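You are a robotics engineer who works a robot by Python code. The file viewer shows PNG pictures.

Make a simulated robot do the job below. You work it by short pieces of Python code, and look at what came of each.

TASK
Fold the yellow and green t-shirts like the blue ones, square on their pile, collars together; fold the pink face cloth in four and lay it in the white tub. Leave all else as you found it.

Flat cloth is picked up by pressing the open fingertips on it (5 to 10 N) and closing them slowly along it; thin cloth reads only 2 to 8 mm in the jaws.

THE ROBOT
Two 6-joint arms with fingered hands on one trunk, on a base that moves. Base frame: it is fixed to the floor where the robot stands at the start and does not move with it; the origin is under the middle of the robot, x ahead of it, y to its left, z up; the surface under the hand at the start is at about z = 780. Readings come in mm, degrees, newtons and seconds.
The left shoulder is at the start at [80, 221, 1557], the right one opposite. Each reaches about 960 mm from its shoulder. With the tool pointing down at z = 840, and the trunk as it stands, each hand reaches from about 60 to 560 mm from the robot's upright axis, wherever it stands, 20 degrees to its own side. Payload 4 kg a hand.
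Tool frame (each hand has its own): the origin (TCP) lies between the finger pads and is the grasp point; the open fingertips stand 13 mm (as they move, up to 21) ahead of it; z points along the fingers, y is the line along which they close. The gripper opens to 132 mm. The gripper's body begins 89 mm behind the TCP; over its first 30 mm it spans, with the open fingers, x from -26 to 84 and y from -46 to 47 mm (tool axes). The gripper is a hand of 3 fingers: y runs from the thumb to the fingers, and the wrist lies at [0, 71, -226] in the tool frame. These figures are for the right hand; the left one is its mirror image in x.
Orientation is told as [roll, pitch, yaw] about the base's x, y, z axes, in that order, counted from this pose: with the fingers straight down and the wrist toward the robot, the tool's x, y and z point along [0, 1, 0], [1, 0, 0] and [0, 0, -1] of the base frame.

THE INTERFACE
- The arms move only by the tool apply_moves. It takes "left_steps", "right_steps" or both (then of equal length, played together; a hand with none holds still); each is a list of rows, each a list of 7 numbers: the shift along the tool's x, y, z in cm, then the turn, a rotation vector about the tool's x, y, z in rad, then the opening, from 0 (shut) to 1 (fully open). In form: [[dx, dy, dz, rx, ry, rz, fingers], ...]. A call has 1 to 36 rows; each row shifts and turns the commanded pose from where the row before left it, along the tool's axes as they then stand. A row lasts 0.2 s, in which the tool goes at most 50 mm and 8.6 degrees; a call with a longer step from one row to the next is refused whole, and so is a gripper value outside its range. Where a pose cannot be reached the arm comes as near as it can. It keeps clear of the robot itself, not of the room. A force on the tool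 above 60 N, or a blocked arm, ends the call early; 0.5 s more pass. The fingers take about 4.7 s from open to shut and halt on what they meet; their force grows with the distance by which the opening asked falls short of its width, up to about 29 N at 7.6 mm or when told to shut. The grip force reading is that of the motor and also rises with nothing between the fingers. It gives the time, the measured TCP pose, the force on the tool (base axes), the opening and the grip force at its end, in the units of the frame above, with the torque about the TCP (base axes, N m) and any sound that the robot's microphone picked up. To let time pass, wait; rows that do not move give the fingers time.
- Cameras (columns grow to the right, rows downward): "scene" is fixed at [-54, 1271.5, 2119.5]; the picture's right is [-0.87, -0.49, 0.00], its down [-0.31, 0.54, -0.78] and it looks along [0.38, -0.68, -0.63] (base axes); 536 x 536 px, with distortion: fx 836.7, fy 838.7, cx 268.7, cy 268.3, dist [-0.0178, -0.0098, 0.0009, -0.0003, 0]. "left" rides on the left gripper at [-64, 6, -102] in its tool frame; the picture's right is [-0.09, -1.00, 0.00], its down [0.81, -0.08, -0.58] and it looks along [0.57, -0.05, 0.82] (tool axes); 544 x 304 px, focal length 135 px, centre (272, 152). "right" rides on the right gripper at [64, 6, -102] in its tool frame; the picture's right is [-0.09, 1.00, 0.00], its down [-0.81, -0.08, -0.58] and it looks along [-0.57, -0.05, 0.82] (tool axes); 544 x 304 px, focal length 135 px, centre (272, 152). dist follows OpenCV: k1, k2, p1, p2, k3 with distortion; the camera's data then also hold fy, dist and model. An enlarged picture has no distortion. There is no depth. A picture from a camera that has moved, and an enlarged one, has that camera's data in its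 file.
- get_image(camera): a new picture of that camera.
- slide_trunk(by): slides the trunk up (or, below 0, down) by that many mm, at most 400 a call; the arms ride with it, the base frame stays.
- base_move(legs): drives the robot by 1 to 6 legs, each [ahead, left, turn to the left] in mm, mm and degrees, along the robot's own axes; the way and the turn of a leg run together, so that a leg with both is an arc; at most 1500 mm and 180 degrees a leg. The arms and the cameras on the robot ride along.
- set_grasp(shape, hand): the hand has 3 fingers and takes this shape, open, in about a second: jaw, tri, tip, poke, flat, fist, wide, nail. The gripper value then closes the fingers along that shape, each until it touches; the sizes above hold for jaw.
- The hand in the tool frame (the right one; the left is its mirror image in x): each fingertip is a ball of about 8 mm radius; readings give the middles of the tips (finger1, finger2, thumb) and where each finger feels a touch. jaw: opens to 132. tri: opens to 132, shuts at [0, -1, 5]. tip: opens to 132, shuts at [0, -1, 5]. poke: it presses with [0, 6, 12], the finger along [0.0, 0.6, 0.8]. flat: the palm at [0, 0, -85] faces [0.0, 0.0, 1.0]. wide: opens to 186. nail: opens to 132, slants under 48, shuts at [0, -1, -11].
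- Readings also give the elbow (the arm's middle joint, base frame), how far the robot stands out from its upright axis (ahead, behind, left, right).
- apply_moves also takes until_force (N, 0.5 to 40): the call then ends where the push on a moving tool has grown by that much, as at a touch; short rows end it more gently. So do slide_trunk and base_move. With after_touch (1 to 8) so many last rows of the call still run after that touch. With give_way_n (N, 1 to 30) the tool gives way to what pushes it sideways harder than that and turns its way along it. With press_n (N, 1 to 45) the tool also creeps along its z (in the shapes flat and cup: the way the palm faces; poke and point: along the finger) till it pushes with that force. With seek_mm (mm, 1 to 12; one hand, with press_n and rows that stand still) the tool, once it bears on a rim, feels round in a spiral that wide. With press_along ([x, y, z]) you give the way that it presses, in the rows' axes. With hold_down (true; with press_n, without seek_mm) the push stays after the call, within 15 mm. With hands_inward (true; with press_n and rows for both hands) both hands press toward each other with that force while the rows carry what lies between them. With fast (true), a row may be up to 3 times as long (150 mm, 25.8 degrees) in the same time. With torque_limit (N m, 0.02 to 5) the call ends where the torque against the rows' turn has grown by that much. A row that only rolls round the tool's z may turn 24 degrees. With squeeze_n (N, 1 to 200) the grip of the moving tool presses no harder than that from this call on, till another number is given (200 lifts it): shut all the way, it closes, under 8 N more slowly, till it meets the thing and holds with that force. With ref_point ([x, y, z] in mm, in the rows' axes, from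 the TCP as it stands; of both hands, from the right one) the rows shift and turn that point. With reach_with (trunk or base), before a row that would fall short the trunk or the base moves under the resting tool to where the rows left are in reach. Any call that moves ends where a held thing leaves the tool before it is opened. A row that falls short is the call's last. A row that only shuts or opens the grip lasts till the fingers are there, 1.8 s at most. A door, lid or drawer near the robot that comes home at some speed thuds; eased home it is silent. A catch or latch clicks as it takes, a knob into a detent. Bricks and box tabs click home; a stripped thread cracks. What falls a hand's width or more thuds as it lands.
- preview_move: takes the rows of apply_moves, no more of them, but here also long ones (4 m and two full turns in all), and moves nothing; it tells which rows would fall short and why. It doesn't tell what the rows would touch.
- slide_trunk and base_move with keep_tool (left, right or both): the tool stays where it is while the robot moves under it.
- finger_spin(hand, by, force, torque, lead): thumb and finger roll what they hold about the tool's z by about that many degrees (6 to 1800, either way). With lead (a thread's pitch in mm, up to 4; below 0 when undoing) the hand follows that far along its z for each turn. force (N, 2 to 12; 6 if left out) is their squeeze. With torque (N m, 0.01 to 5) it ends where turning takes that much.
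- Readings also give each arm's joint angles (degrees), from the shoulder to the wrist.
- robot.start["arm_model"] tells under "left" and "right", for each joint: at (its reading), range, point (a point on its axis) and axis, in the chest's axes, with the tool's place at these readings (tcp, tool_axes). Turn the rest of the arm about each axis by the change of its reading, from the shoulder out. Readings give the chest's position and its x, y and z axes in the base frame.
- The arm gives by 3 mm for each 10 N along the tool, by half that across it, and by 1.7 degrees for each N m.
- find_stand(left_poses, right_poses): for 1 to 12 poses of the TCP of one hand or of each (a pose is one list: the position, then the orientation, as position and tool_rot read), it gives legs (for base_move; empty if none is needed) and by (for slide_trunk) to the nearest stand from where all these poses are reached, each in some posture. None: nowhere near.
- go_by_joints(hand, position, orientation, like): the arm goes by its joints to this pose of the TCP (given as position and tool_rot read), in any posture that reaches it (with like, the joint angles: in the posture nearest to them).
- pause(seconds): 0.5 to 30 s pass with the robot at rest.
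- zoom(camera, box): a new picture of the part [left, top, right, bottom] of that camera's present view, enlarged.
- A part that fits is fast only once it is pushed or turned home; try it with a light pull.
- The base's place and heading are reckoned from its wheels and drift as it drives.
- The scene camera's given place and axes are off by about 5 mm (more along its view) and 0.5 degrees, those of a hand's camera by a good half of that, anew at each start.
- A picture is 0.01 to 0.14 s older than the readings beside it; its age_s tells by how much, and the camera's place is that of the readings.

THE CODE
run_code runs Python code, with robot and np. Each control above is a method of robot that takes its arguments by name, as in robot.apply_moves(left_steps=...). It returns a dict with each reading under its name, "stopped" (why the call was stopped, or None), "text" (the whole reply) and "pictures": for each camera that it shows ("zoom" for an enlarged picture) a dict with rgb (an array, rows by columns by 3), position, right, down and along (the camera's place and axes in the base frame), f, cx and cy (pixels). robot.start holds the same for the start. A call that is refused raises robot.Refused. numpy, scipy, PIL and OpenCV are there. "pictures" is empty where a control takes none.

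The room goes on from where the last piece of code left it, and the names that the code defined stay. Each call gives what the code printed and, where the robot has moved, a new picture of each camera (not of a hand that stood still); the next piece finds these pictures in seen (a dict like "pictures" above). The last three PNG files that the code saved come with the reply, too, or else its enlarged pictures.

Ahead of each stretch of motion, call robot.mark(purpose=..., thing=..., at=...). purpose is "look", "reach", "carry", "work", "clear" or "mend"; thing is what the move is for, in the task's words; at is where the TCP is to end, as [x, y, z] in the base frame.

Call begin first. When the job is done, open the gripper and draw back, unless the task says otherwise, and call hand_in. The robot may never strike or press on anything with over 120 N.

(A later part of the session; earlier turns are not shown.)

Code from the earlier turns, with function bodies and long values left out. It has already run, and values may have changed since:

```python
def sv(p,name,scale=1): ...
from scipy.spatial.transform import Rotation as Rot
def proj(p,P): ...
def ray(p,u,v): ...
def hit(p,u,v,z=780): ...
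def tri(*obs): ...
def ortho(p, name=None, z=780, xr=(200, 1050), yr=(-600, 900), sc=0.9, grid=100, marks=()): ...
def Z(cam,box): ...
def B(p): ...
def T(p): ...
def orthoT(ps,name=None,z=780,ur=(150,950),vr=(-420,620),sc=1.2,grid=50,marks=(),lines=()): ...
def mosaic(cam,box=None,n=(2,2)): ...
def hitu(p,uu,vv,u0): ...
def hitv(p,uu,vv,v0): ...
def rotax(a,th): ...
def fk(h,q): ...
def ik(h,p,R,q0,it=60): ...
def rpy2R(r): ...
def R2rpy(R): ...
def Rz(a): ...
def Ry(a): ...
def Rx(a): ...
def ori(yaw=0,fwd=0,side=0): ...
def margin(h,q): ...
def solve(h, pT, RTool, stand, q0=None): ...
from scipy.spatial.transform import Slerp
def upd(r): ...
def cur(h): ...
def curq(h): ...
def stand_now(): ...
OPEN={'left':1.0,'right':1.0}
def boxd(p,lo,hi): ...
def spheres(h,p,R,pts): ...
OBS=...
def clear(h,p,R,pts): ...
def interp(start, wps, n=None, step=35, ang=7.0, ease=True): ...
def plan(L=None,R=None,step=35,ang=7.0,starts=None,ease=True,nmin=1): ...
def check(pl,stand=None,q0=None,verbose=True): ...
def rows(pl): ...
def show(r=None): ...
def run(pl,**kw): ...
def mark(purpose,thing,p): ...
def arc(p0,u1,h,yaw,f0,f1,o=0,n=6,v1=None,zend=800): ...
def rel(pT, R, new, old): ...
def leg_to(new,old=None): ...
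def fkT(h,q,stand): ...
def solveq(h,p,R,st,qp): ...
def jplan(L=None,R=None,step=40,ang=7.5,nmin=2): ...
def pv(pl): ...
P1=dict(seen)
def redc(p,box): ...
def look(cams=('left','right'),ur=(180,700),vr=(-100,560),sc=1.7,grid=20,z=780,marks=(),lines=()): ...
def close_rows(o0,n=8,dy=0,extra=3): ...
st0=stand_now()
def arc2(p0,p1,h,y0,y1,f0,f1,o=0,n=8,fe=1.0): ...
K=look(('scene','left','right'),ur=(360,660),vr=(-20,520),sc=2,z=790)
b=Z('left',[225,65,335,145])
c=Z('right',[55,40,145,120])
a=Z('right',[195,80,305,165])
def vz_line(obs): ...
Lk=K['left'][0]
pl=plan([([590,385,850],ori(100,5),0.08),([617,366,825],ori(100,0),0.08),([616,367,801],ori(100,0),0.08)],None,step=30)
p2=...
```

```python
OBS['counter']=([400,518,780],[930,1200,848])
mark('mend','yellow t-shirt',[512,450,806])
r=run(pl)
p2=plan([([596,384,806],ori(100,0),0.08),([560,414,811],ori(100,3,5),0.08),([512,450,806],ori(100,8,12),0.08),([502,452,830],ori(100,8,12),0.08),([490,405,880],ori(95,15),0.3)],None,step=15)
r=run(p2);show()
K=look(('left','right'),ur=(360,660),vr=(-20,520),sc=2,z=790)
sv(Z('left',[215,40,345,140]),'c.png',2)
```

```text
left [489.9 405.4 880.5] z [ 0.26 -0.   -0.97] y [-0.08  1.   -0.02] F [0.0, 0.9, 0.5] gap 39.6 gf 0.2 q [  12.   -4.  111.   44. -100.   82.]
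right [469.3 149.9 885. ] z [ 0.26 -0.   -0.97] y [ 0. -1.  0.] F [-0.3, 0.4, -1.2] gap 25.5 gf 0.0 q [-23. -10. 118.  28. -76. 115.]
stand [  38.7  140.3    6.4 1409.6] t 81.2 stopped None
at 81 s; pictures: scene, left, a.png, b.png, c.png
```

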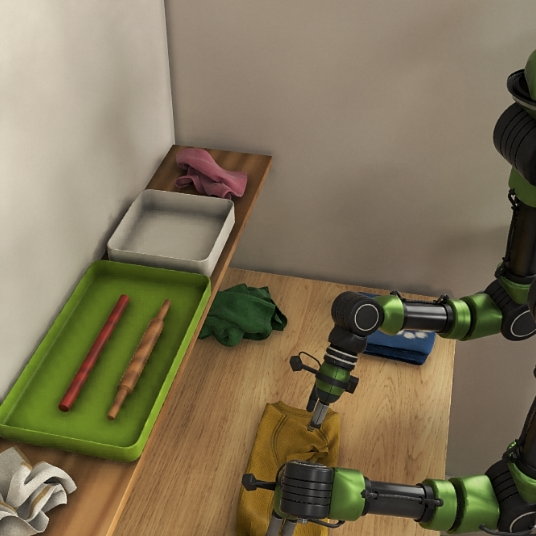

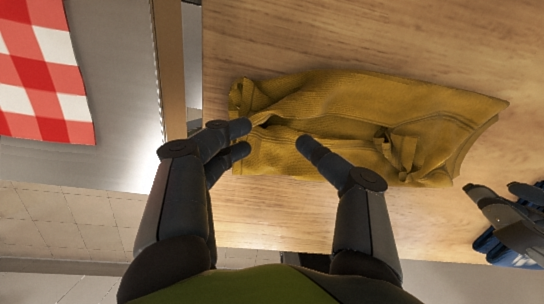

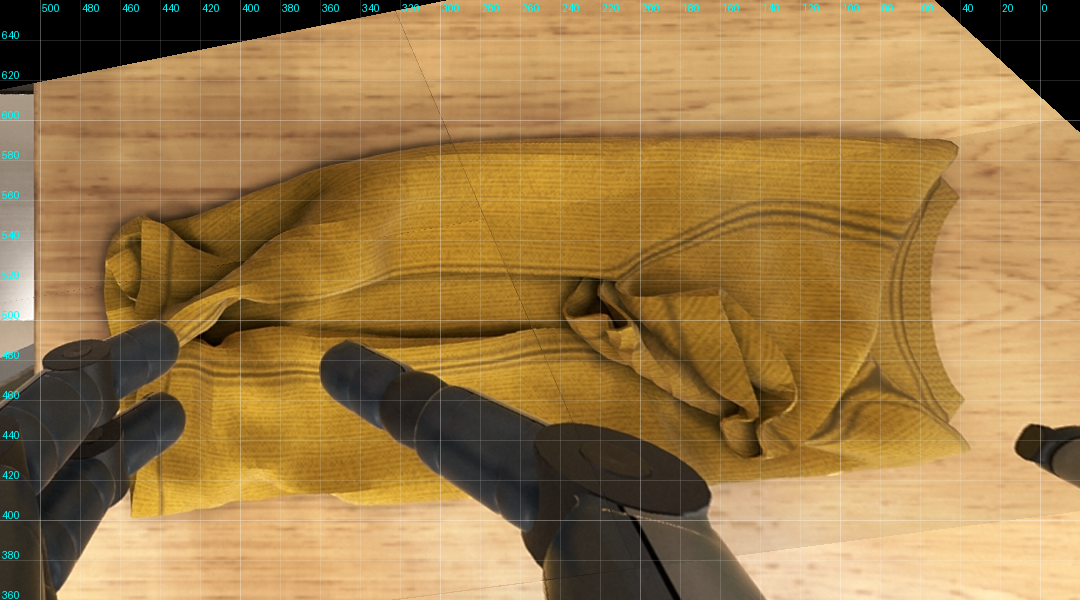

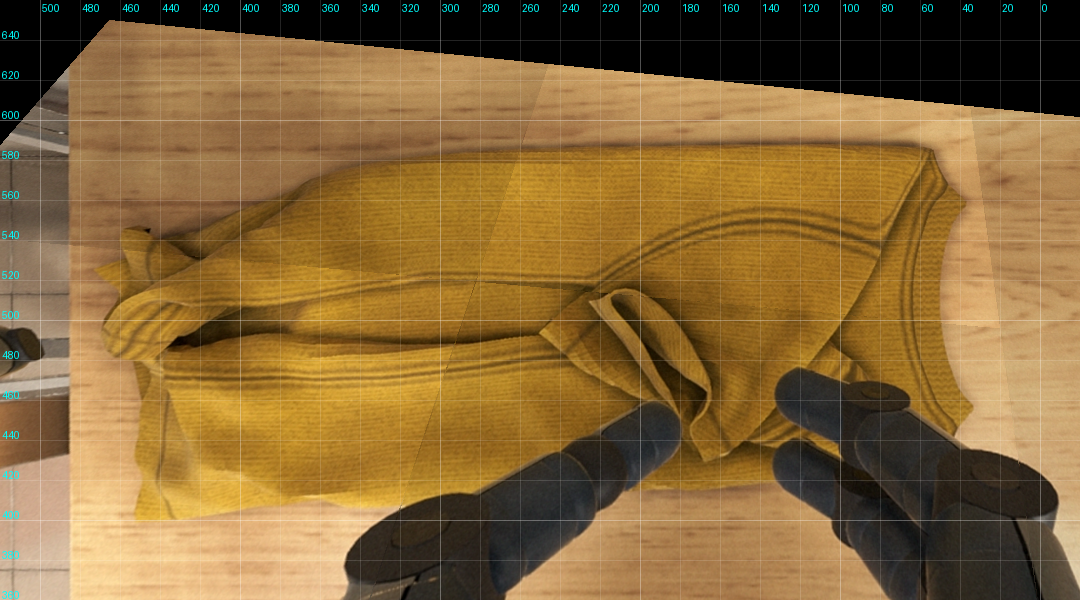

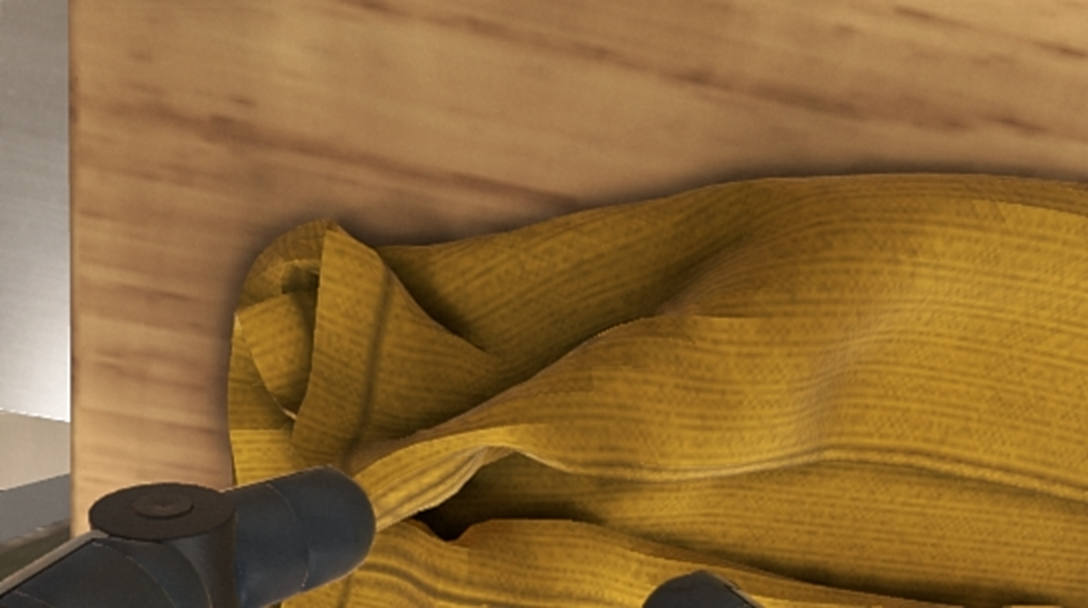

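```python
pl=plan([([512,422,835],ori(90,3),0.3),([516,422,801.5],ori(90,0),0.3)],None,step=30);r=run(pl)
pl=plan([([568,422,800.5],ori(90,0),0.3)],None,step=12);r=run(pl)
pl=plan([([567,422,828],ori(90,2),0.3),([500,400,885],ori(90,15),0.33)],None,step=30);r=run(pl);show()
K=look(('left','right'),ur=(360,660),vr=(-20,520),sc=2,z=790)
sv(Z('left',[215,40,345,140]),'c.png',2)
```

```text
left [500.1 399.7 884.1] z [ 0.26  0.   -0.97] y [-0.  1.  0.] F [0.4, 0.5, 0.7] gap 43.5 gf 0.0 q [  10.   -2.  110.   43. -103.   80.]
right [469.7 149.9 884.8] z [ 0.26 -0.   -0.97] y [ 0. -1.  0.] F [-0.6, -0.1, -0.4] gap 25.5 gf 0.0 q [-23. -10. 118.  28. -76. 115.]
stand [  38.7  140.3    6.4 1409.6] t 85.9 stopped None
at 86 s; pictures: scene, left, a.png, b.png, c.png
```

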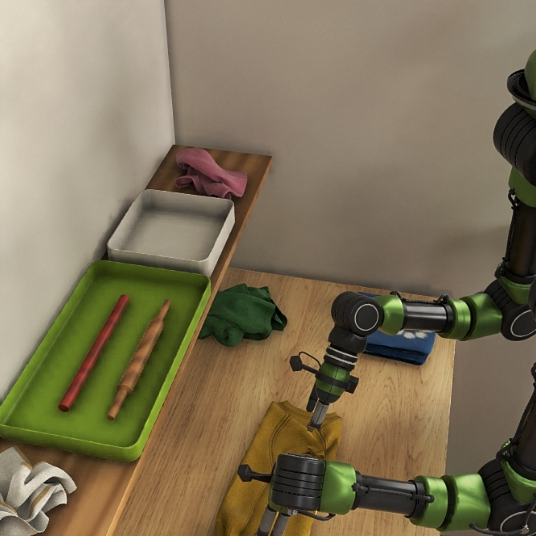

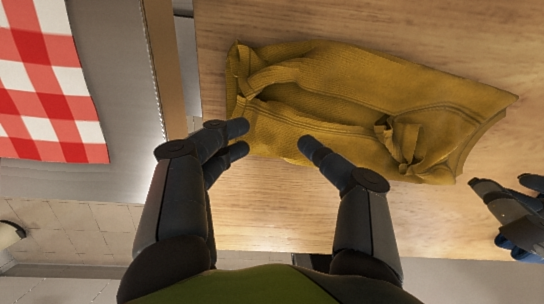

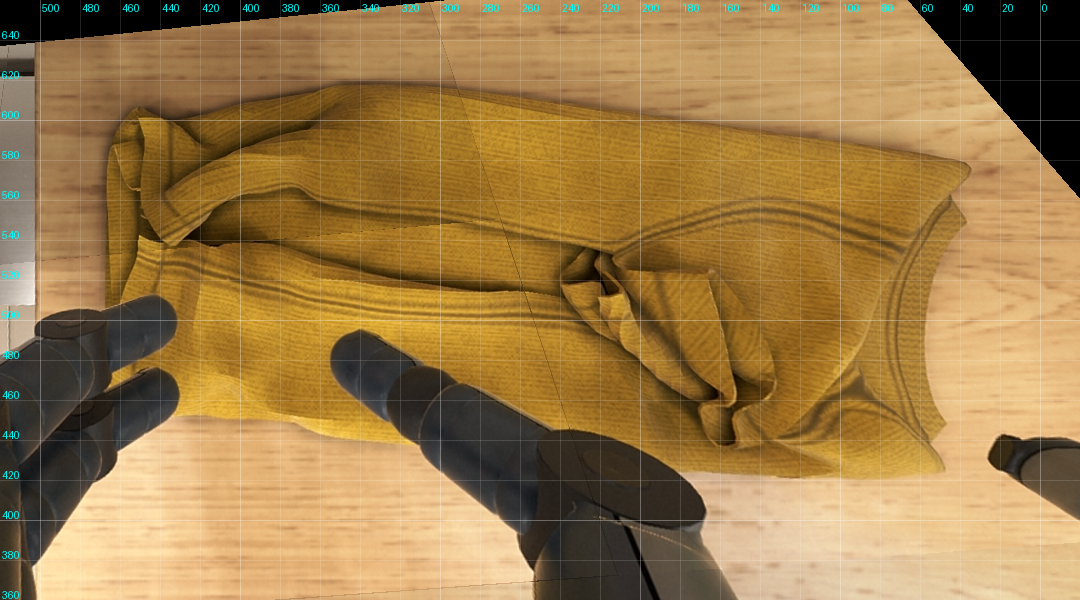

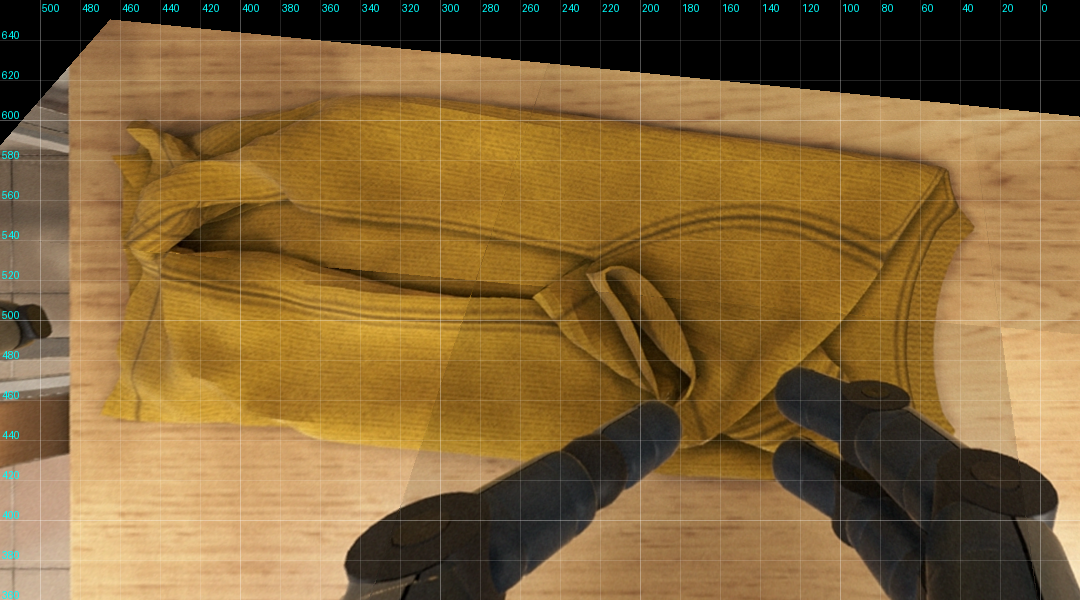

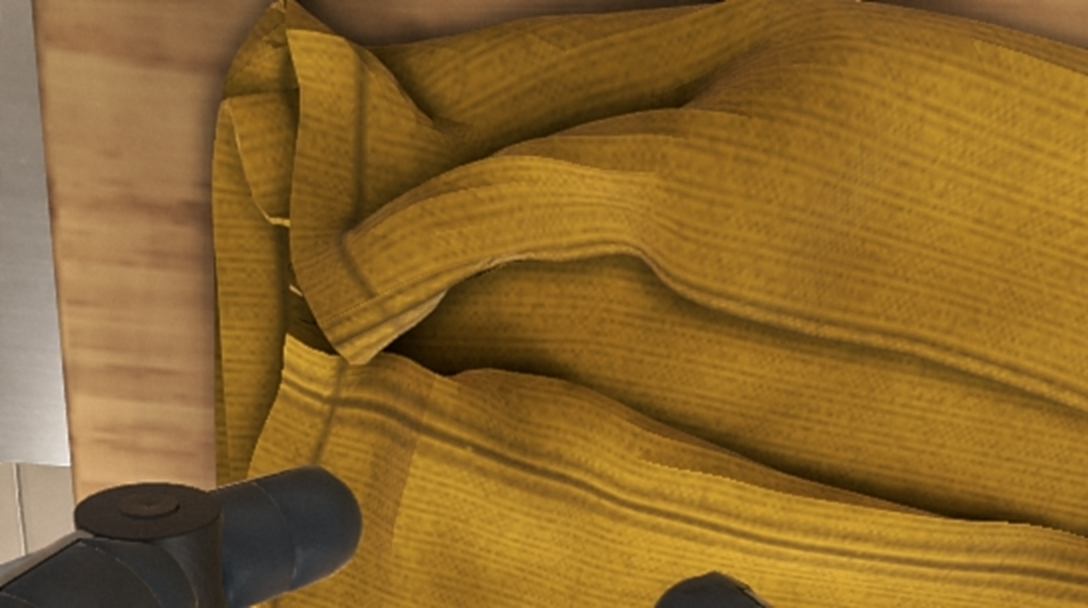

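```python
Lk=K['left'][0];pT,RTl=cur('left')
def tool_hit(p,h,u_,v_,x):
    pT,RTl=cur(h);o=RTl.T@(T(p['position'])-pT);d=RTl.T@T(ray(p,u_,v_));return o+d*(x-o[0])/d[0]
print(tool_hit(Lk,'left',178,147,-23),tool_hit(Lk,'left',156,152,-23),tool_hit(Lk,'left',368,179,-12),tool_hit(Lk,'left',388,187,-12))
def arcp(p0,p1,h,Rs,o=0,n=8):
    out=[];p0=np.array(p0,float);p1=np.array(p1,float);sl=Slerp(np.linspace(0,1,len(Rs)),Rot.from_matrix(Rs))
    for t in np.arange(1,n+1)/n:
        a=np.pi*t;w=(1-np.cos(a))/2;p=p0+(p1-p0)*w;p[2]=p0[2]+(p1[2]-p0[2])*t+h*np.sin(a)
        out.append((p,sl(t).as_matrix(),o))
    return out
p0=[528,428,795]
for cz in (1410,1470):
  for sd in (35,50):
    pl=plan(arcp(p0,[503,105,835],135,[ori(88,0,-8),ori(88,0,sd)]),None,starts={'left':(p0,ori(88,0,-8),0)})
    check(pl,(st0[0],st0[1],st0[2],cz),{'left':None})
```

```text
[-23.          49.50052255 -44.07832546] [-23.          56.51080554 -49.37795989] [-12.         -54.65282961 -46.15055603] [-12.         -62.96010908 -51.36729834]
left {'n': 15, 'err': np.float64(0.1), 'margin': 2, 'jump': 9, 'clear': (46, 'table', 0), 'q': array([-46.,  24.,  68.,   5., -90., 128.])}
left {'n': 15, 'err': np.float64(0.1), 'margin': 1, 'jump': 13, 'clear': (46, 'table', 0), 'q': array([-50.,  32.,  50.,  -6., -91., 132.])}
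left {'n': 15, 'err': np.float64(0.0), 'margin': 9, 'jump': 11, 'clear': (46, 'table', 0), 'q': array([-46.,  26.,  55.,   5., -79., 127.])}
left {'n': 15, 'err': np.float64(0.1), 'margin': 10, 'jump': 18, 'clear': (46, 'table', 0), 'q': array([-50.,  40.,  25.,  -6., -74., 134.])}
at 86 s; pictures: none, as the robot has not moved
```

```python
mark('reach','yellow t-shirt',[531,442,815])
r=upd(robot.slide_trunk(by=55))
pl=plan([([525,432,865],ori(88,5,-3),0.3),([531,441,818],ori(88,0,-8),0.3)],[([440,20,935],ori(-90,15),0.3),([410,-120,930],ori(-90,18),0.3)],step=38);check(pl)
if pv(pl):
    r=run(pl);show()
    K=look(('left',),ur=(420,640),vr=(330,540),sc=4,z=785,grid=10)
```

```text
left {'n': 9, 'err': np.float64(0.1), 'margin': 12, 'jump': 7, 'clear': (47, 'counter', 9), 'q': array([  15.,   16.,   66.,   44., -102.,   68.])}
right {'n': 9, 'err': np.float64(0.0), 'margin': 8, 'jump': 9, 'clear': (143, 'wallR', 9), 'q': array([  38.,  -23.,  126.,   45., -107.,   64.])}
arm-arm 165
["right hand would fall short: row 7, 8, 9 (row 7: the arm would meet the robot's body; short by 29.0 mm and 1.0 degrees; another posture of the arm reaches the last pose; with reach_with the robot looks for a place from which the rows are in reach)"]
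at 87 s; pictures: scene, right, left
```

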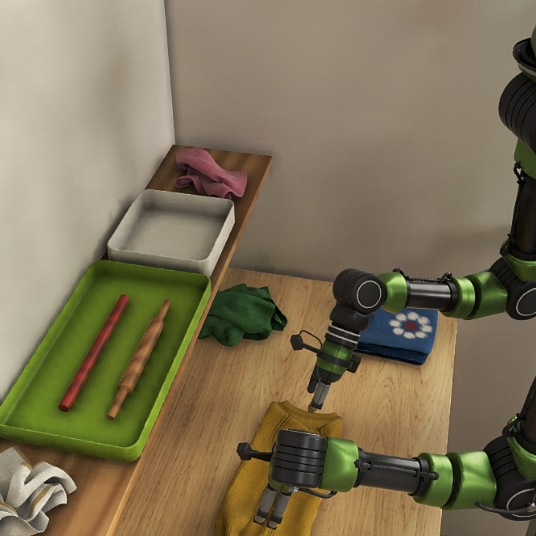

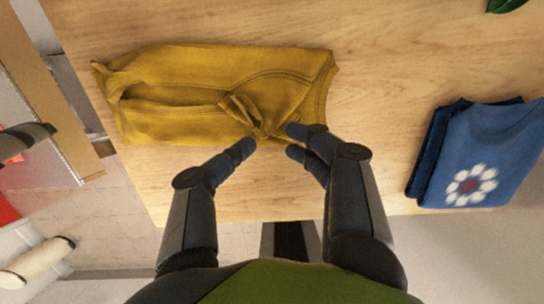

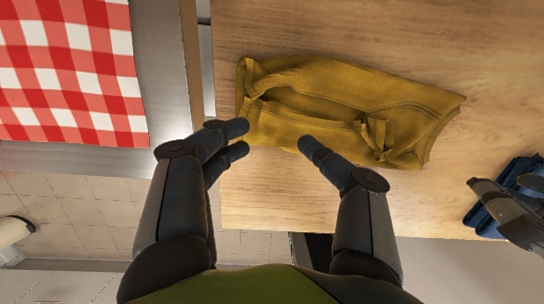

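```python
pl=plan([([525,432,865],ori(88,5,-3),0.3),([531,441,818],ori(88,0,-8),0.3)],[([490,0,925],ori(-95,10),0.3),([510,-150,910],ori(-100,8),0.3)],step=38);check(pl)
if pv(pl):
    r=run(pl);show()
    K=look(('left',),ur=(420,640),vr=(330,540),sc=4,z=785,grid=10)
```

```text
left {'n': 10, 'err': np.float64(0.1), 'margin': 11, 'jump': 6, 'clear': (47, 'counter', 10), 'q': array([  15.,   16.,   66.,   44., -102.,   68.])}
right {'n': 10, 'err': np.float64(0.0), 'margin': 11, 'jump': 7, 'clear': (112, 'shelf', 10), 'q': array([  31.,   -4.,  107.,   43., -104.,   83.])}
arm-arm 165
['every row is in reach']
left [531.5 440.7 818.6] z [ 0.   -0.14 -0.99] y [ 0.03  0.99 -0.14] F [0.8, 0.1, 1.0] gap 39.0 gf 0.0 q [  16.   16.   67.   44. -102.   68.]
right [ 510.3 -150.2  911.1] z [ 0.14  0.   -0.99] y [-0.17 -0.98 -0.03] F [-0.8, -0.1, -0.2] gap 38.1 gf 0.1 q [  31.   -4.  108.   44. -104.   83.]
stand [  38.7  140.3    6.4 1464.7] t 89.7 stopped None
at 90 s; pictures: scene, right, left, a.png
```

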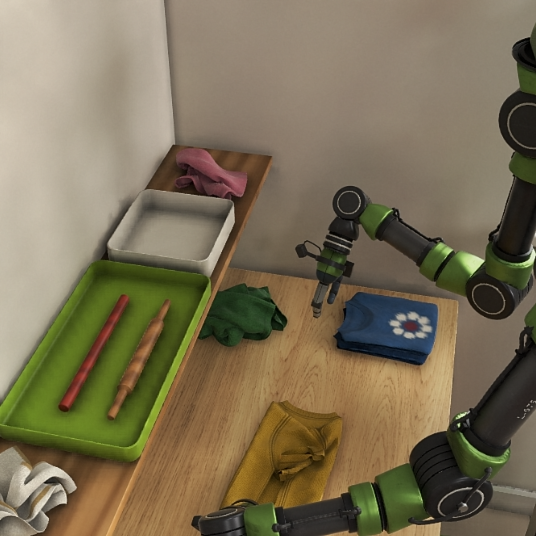

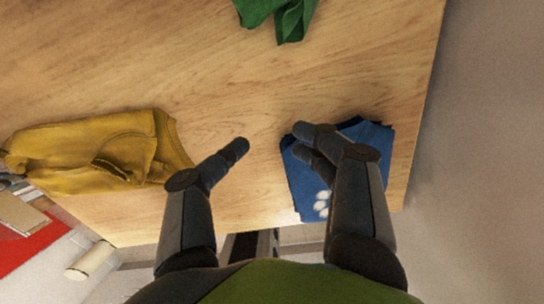

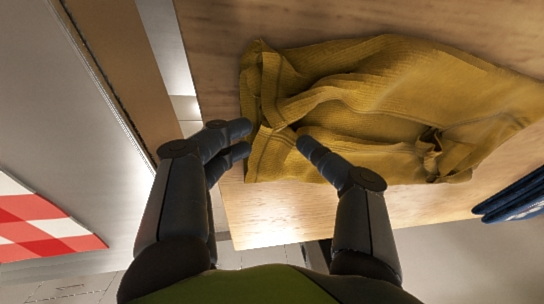

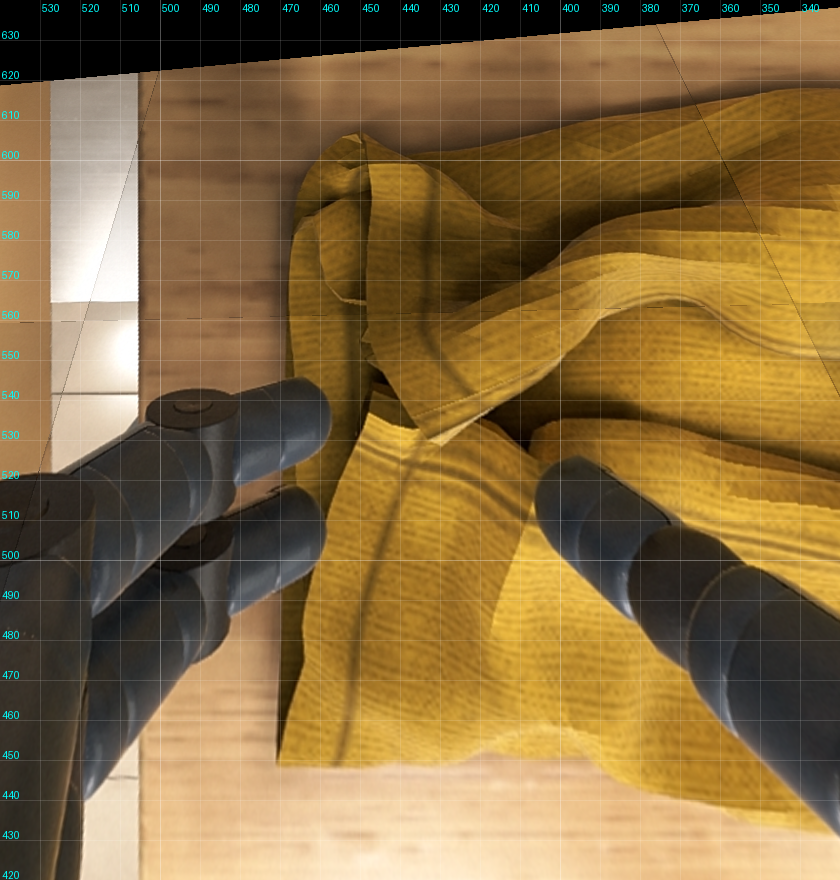

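```python
r=run(plan([([532,447,802],ori(88,0,-8),0.3)],None,step=12))
r=upd(robot.apply_moves(left_steps=[[0,0,0,0,0,0,0.3]]*3,press_n=6));show()
r=upd(robot.apply_moves(left_steps=close_rows(0.3,8,-10),press_n=6));OPEN.update(left=0);show()
a=Z('left',[190,30,400,200]);sv(a,'a.png',2)
```

```text
left [531.5 446.5 800. ] z [ 0.   -0.14 -0.99] y [ 0.03  0.99 -0.14] F [0.8, 0.0, 1.2] gap 39.0 gf 0.0 q [  16.   17.   62.   44. -100.   65.]
right [ 510.4 -150.4  910.4] z [ 0.14  0.   -0.99] y [-0.17 -0.98 -0.03] F [-0.3, -0.2, -0.7] gap 38.1 gf 0.1 q [  31.   -4.  108.   44. -104.   83.]
stand [  38.7  140.3    6.4 1464.7] t 91.5 stopped None
left [531.7 435.7 794.8] z [ 0.   -0.14 -0.99] y [ 0.03  0.99 -0.14] F [0.2, 1.6, 4.2] gap 6.6 gf 29.0 q [ 15.  17.  62.  44. -98.  65.]
right [ 510.2 -150.4  910.4] z [ 0.14  0.   -0.99] y [-0.17 -0.98 -0.03] F [-0.4, -0.2, -0.6] gap 38.1 gf 0.1 q [  31.   -4.  108.   44. -104.   83.]
stand [  38.8  140.4    6.4 1464.8] t 93.9 stopped None
at 94 s; pictures: scene, left, a.png
```

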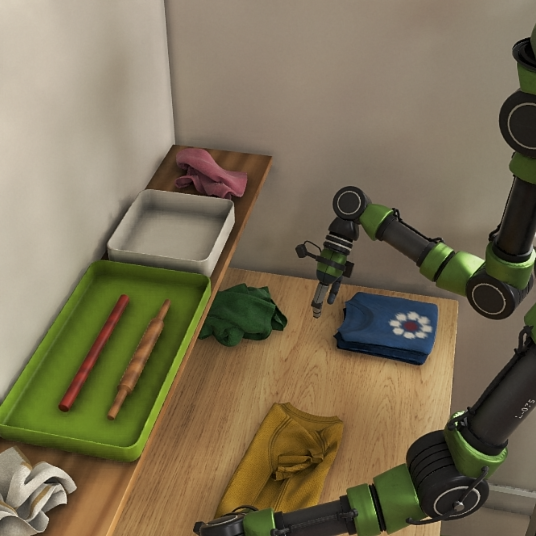

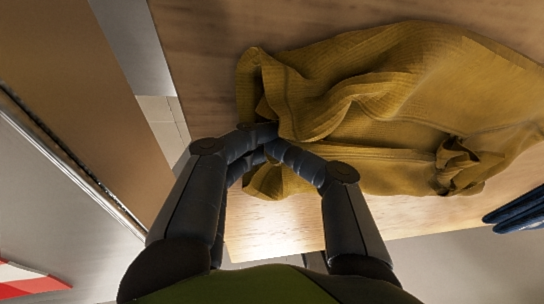

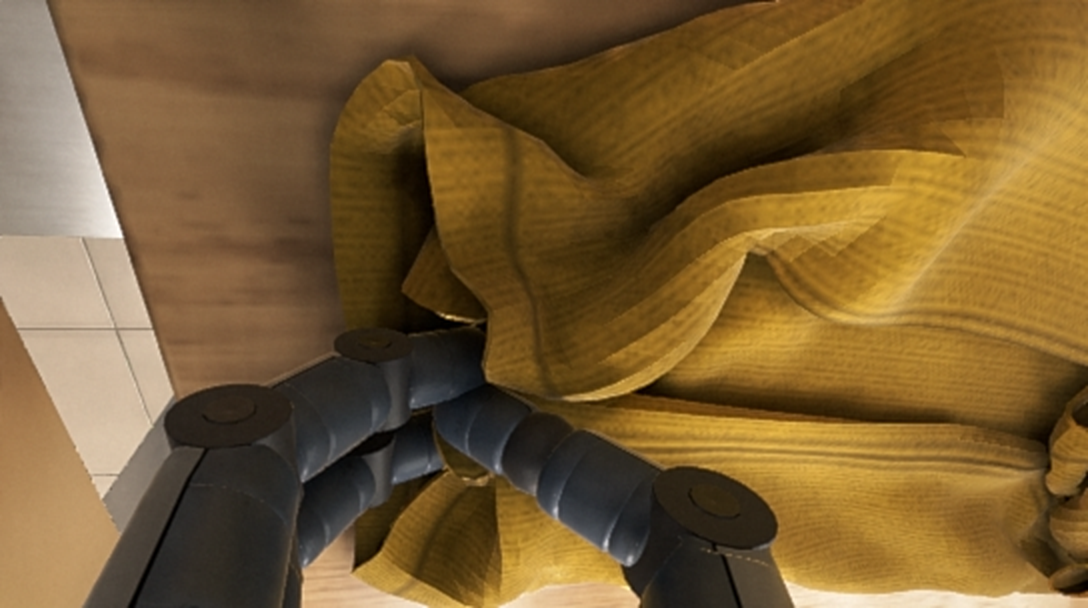

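```python
mark('mend','yellow t-shirt',[532,444,797])
r=run(plan([([532,442,803],ori(88,0,-8),0.2),([532,445,806],ori(88,0,-8),0.36)],None,nmin=6,ease=False))
r=run(plan([([532,444,797],ori(88,0,-8),0.36)],None,nmin=2))
r=upd(robot.apply_moves(left_steps=[[0,0,0,0,0,0,0.36]]*4,press_n=7));show()
a=Z('left',[190,30,400,200]);sv(a,'a.png',2)
```

```text
left [532.  444.6 798.5] z [ 0.   -0.13 -0.99] y [ 0.03  0.99 -0.13] F [-0.6, -0.3, 7.2] gap 46.8 gf 0.0 q [ 16.  17.  62.  43. -99.  65.]
right [ 510.1 -150.6  910.4] z [ 0.14  0.   -0.99] y [-0.17 -0.98 -0.03] F [-0.4, -0.1, -0.4] gap 38.1 gf 0.1 q [  31.   -4.  107.   44. -104.   83.]
stand [  38.7  140.3    6.4 1464.8] t 97.7 stopped None
at 98 s; pictures: scene, left, a.png
```

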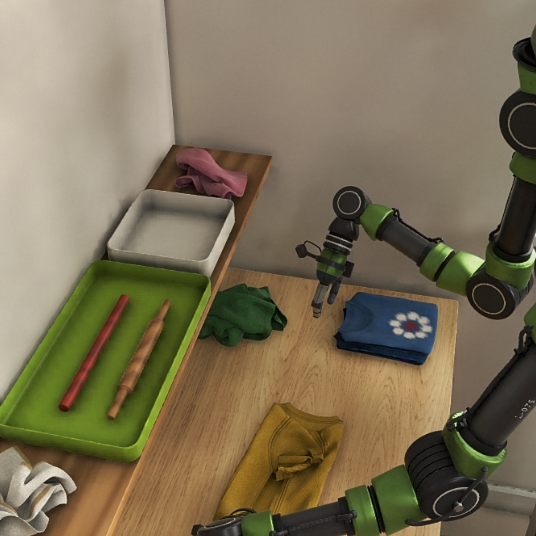

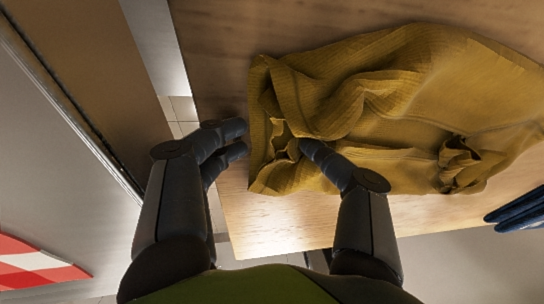

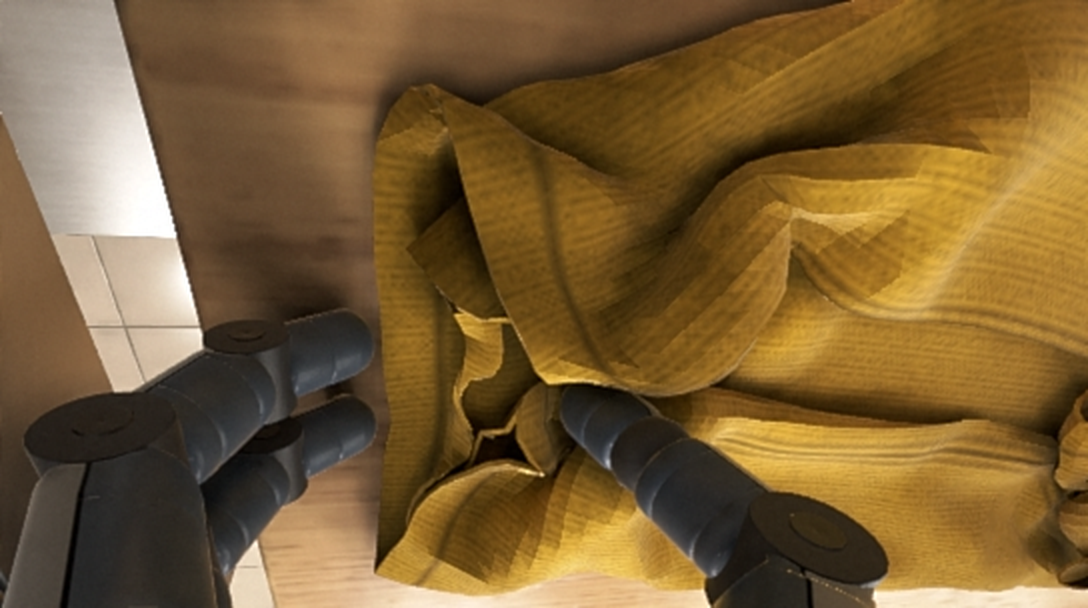

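```python
r=upd(robot.apply_moves(left_steps=close_rows(0.36,10,-14),press_n=8));OPEN.update(left=0);show()
a=Z('left',[190,30,400,200]);sv(a,'a.png',2)
```

```text
left [532.  429.6 792.5] z [ 0.   -0.14 -0.99] y [ 0.03  0.99 -0.14] F [0.1, 2.3, 6.6] gap 10.2 gf 28.6 q [ 14.  16.  61.  44. -98.  66.]
right [ 510.2 -150.4  910.4] z [ 0.14  0.   -0.99] y [-0.17 -0.98 -0.03] F [-0.5, -0.1, -0.5] gap 38.1 gf 0.1 q [  31.   -4.  108.   44. -104.   83.]
stand [  38.8  140.4    6.4 1464.8] t 100.5 stopped None
at 100 s; pictures: scene, left, a.png
```

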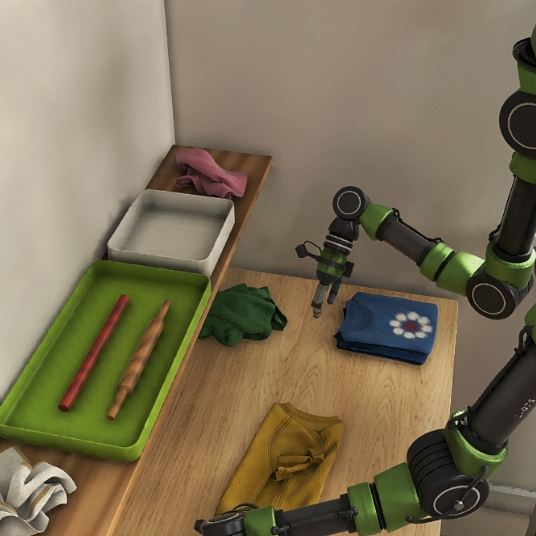

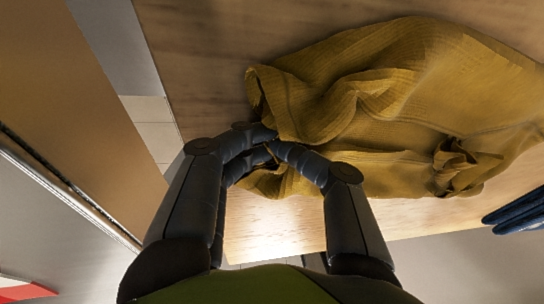

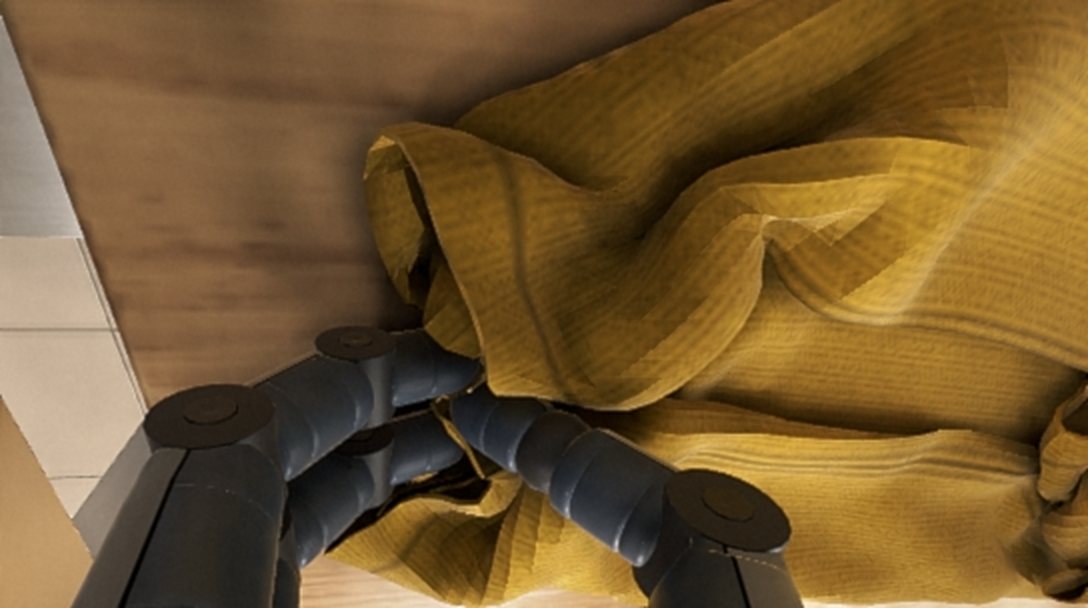

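```python
mark('work','yellow t-shirt',[505,125,835])
pl=plan([([531,420,835],ori(88,0,-5),0),([527,375,895],ori(88,0,4),0),([520,295,935],ori(88,0,16),0)],None,step=25);check(pl)
r=run(pl);show()
a=Z('scene',[200,370,380,536]);b=Z('right',[0,60,220,240]);sv(a,'a.png',1.5);sv(b,'b.png',2)
```

```text
left {'n': 10, 'err': np.float64(0.0), 'margin': 11, 'jump': 7, 'clear': (44, 'table', 0), 'q': array([ -15.,    9.,   99.,   25., -104.,  104.])}
left [520.3 295.2 931.9] z [-0.01  0.27 -0.96] y [0.03 0.96 0.27] F [0.0, -0.3, 0.2] gap 9.6 gf 29.1 q [ -15.    9.   99.   25. -104.  104.]
right [ 510.5 -150.8  910.2] z [ 0.14  0.   -0.99] y [-0.17 -0.98 -0.03] F [-0.3, 0.4, -0.7] gap 38.1 gf 0.0 q [  31.   -4.  108.   44. -104.   83.]
stand [  38.7  140.3    6.4 1464.7] t 103.9 stopped None
at 104 s; pictures: scene, left, a.png, b.png
```

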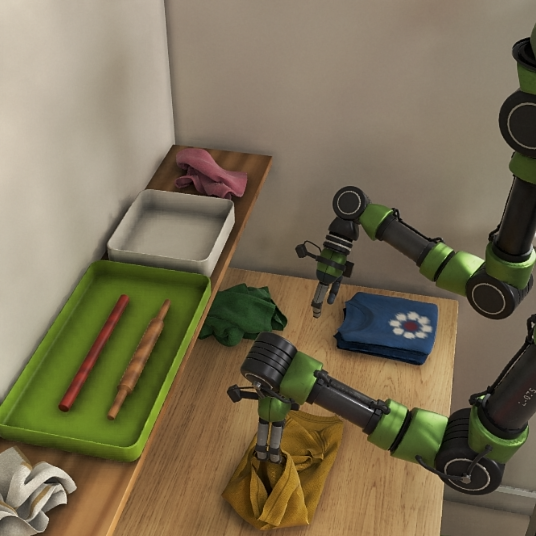

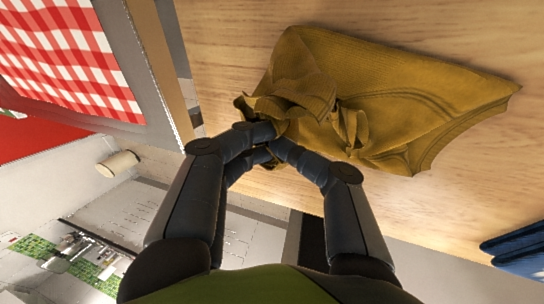

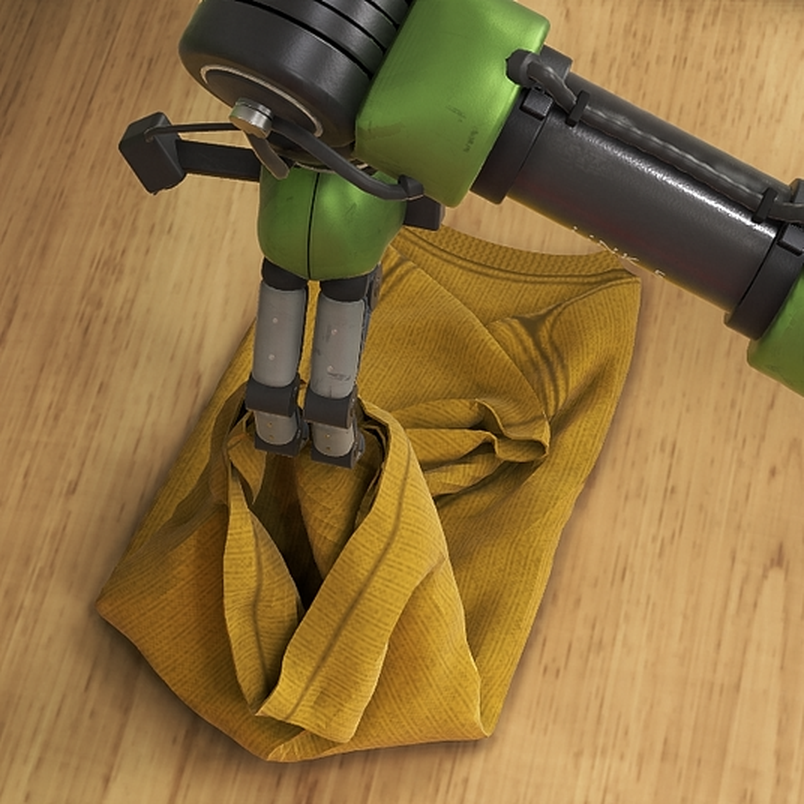

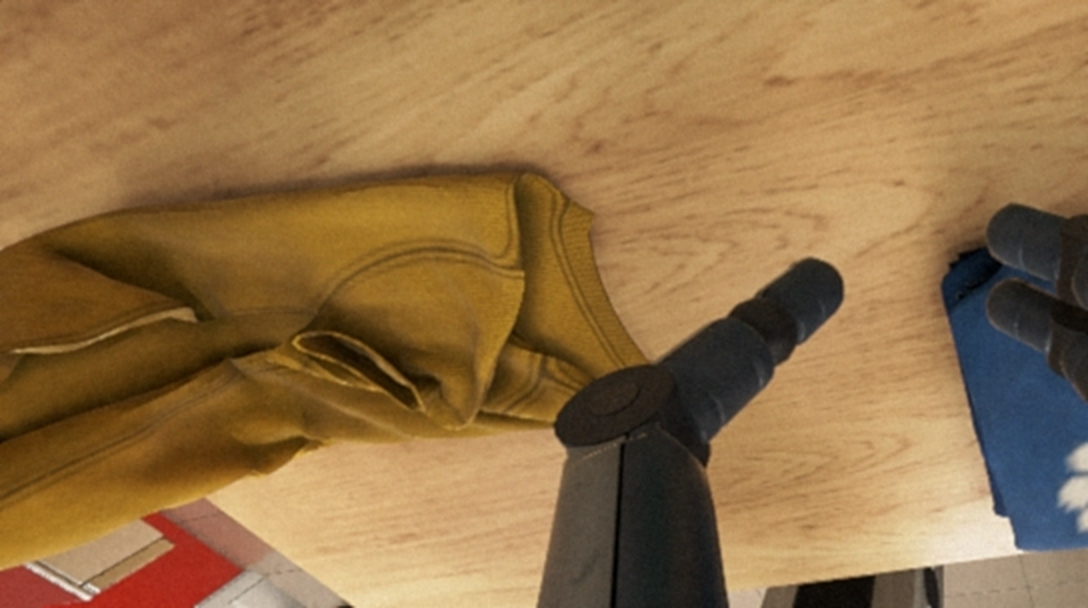

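```python
pl=plan([([513,220,925],ori(88,0,26),0),([507,145,885],ori(88,0,37),0),([503,100,840],ori(88,0,45),0)],None,step=25);check(pl)
if pv(pl):
  r=run(pl);show()
  K=look(('scene','left'),ur=(380,660),vr=(0,360),sc=2.5,z=790)
  b=Z('right',[0,60,220,240]);sv(b,'c.png',2)
```

```text
left {'n': 10, 'err': np.float64(0.1), 'margin': 11, 'jump': 12, 'clear': (74, 'table', 10), 'q': array([-49.,  33.,  42.,  -3., -80., 132.])}
['every row is in reach']
left [502.1  99.3 839.4] z [ 0.    0.71 -0.7 ] y [0.04 0.7  0.71] F [-0.5, 0.1, 0.7] gap 9.3 gf 28.9 q [-49.  32.  44.  -3. -80. 132.]
right [ 510.3 -151.   910.2] z [ 0.14  0.   -0.99] y [-0.17 -0.98 -0.03] F [-0.1, 0.4, -0.9] gap 38.1 gf 0.1 q [  31.   -4.  108.   44. -104.   83.]
stand [  38.7  140.3    6.4 1464.7] t 106.8 stopped None
at 107 s; pictures: scene, left, a.png, b.png, c.png
```

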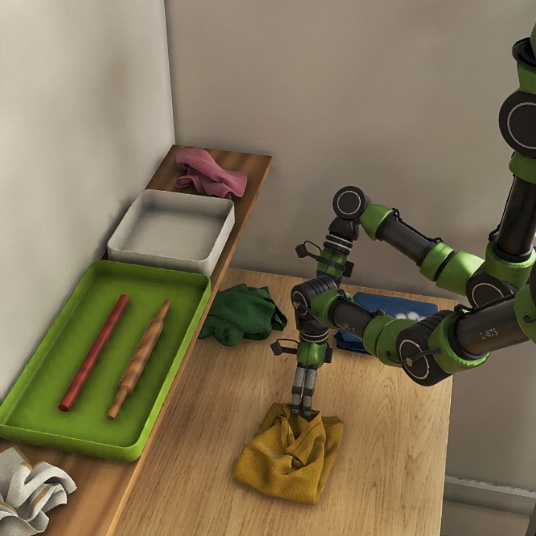

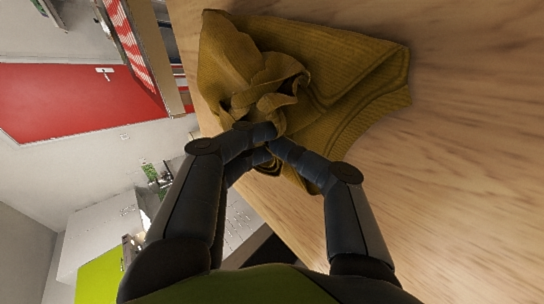

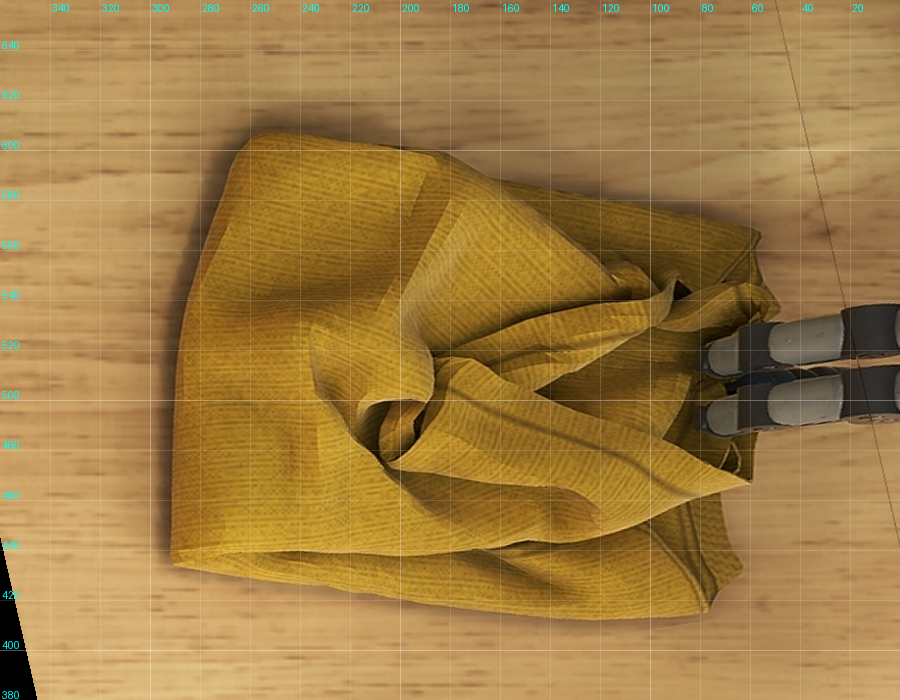

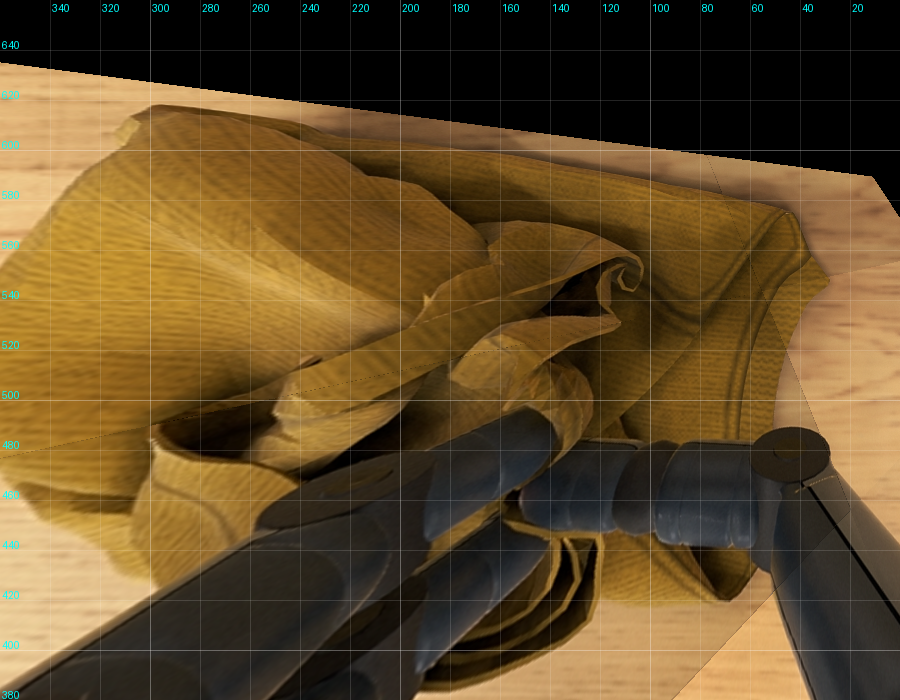

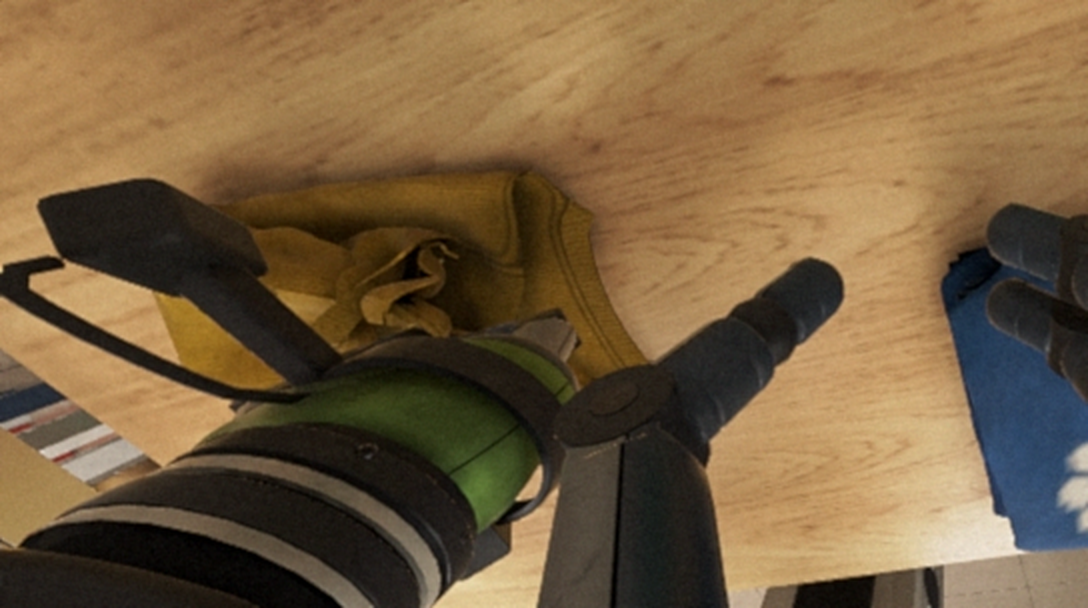

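```python
r=run(plan([([500,80,828],ori(88,0,45),0)],None,step=12))
r=upd(robot.apply_moves(left_steps=[[0,0,0,0,0,0,0.22]]));OPEN.update(left=.22)
mark('clear','yellow t-shirt',[450,230,930])
pl=plan([([498,55,850],ori(88,0,40),0.22),([480,90,915],ori(88,8,20),0.25),([440,230,930],ori(90,22,0),0.3)],[([515,-140,912],ori(-100,8),0.3),([520,-100,920],ori(-95,10,10),0.3),([520,0,925],ori(-90,15,15),0.3)],step=35);check(pl)
if pv(pl):
  r=run(pl);show()
  K=look(('scene','left','right'),ur=(380,660),vr=(0,360),sc=2.8,z=815)
```

```text
left {'n': 10, 'err': np.float64(0.1), 'margin': 26, 'jump': 18, 'clear': (63, 'table', 0), 'q': array([-21., -17., 120.,  35., -75.,  96.])}
right {'n': 10, 'err': np.float64(0.2), 'margin': 11, 'jump': 4, 'clear': (102, 'shelf', 5), 'q': array([ 16.,  -9., 110.,  57., -93.,  84.])}
arm-arm 10
['every row is in reach']
left [440.2 231.  930.6] z [ 0.37 -0.   -0.93] y [0.01 1.   0.  ] F [-0.2, 0.4, 0.8] gap 36.9 gf 0.1 q [-20. -17. 121.  35. -76.  95.]
right [5.201e+02 6.000e-01 9.252e+02] z [ 0.26  0.25 -0.93] y [-0.   -0.97 -0.26] F [0.2, -0.8, -0.6] gap 38.1 gf 0.0 q [ 15.  -9. 110.  56. -92.  85.]
stand [  38.7  140.3    6.4 1464.7] t 111.9 stopped None
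at 112 s; pictures: scene, right, left, a.png, b.png, c.png
```

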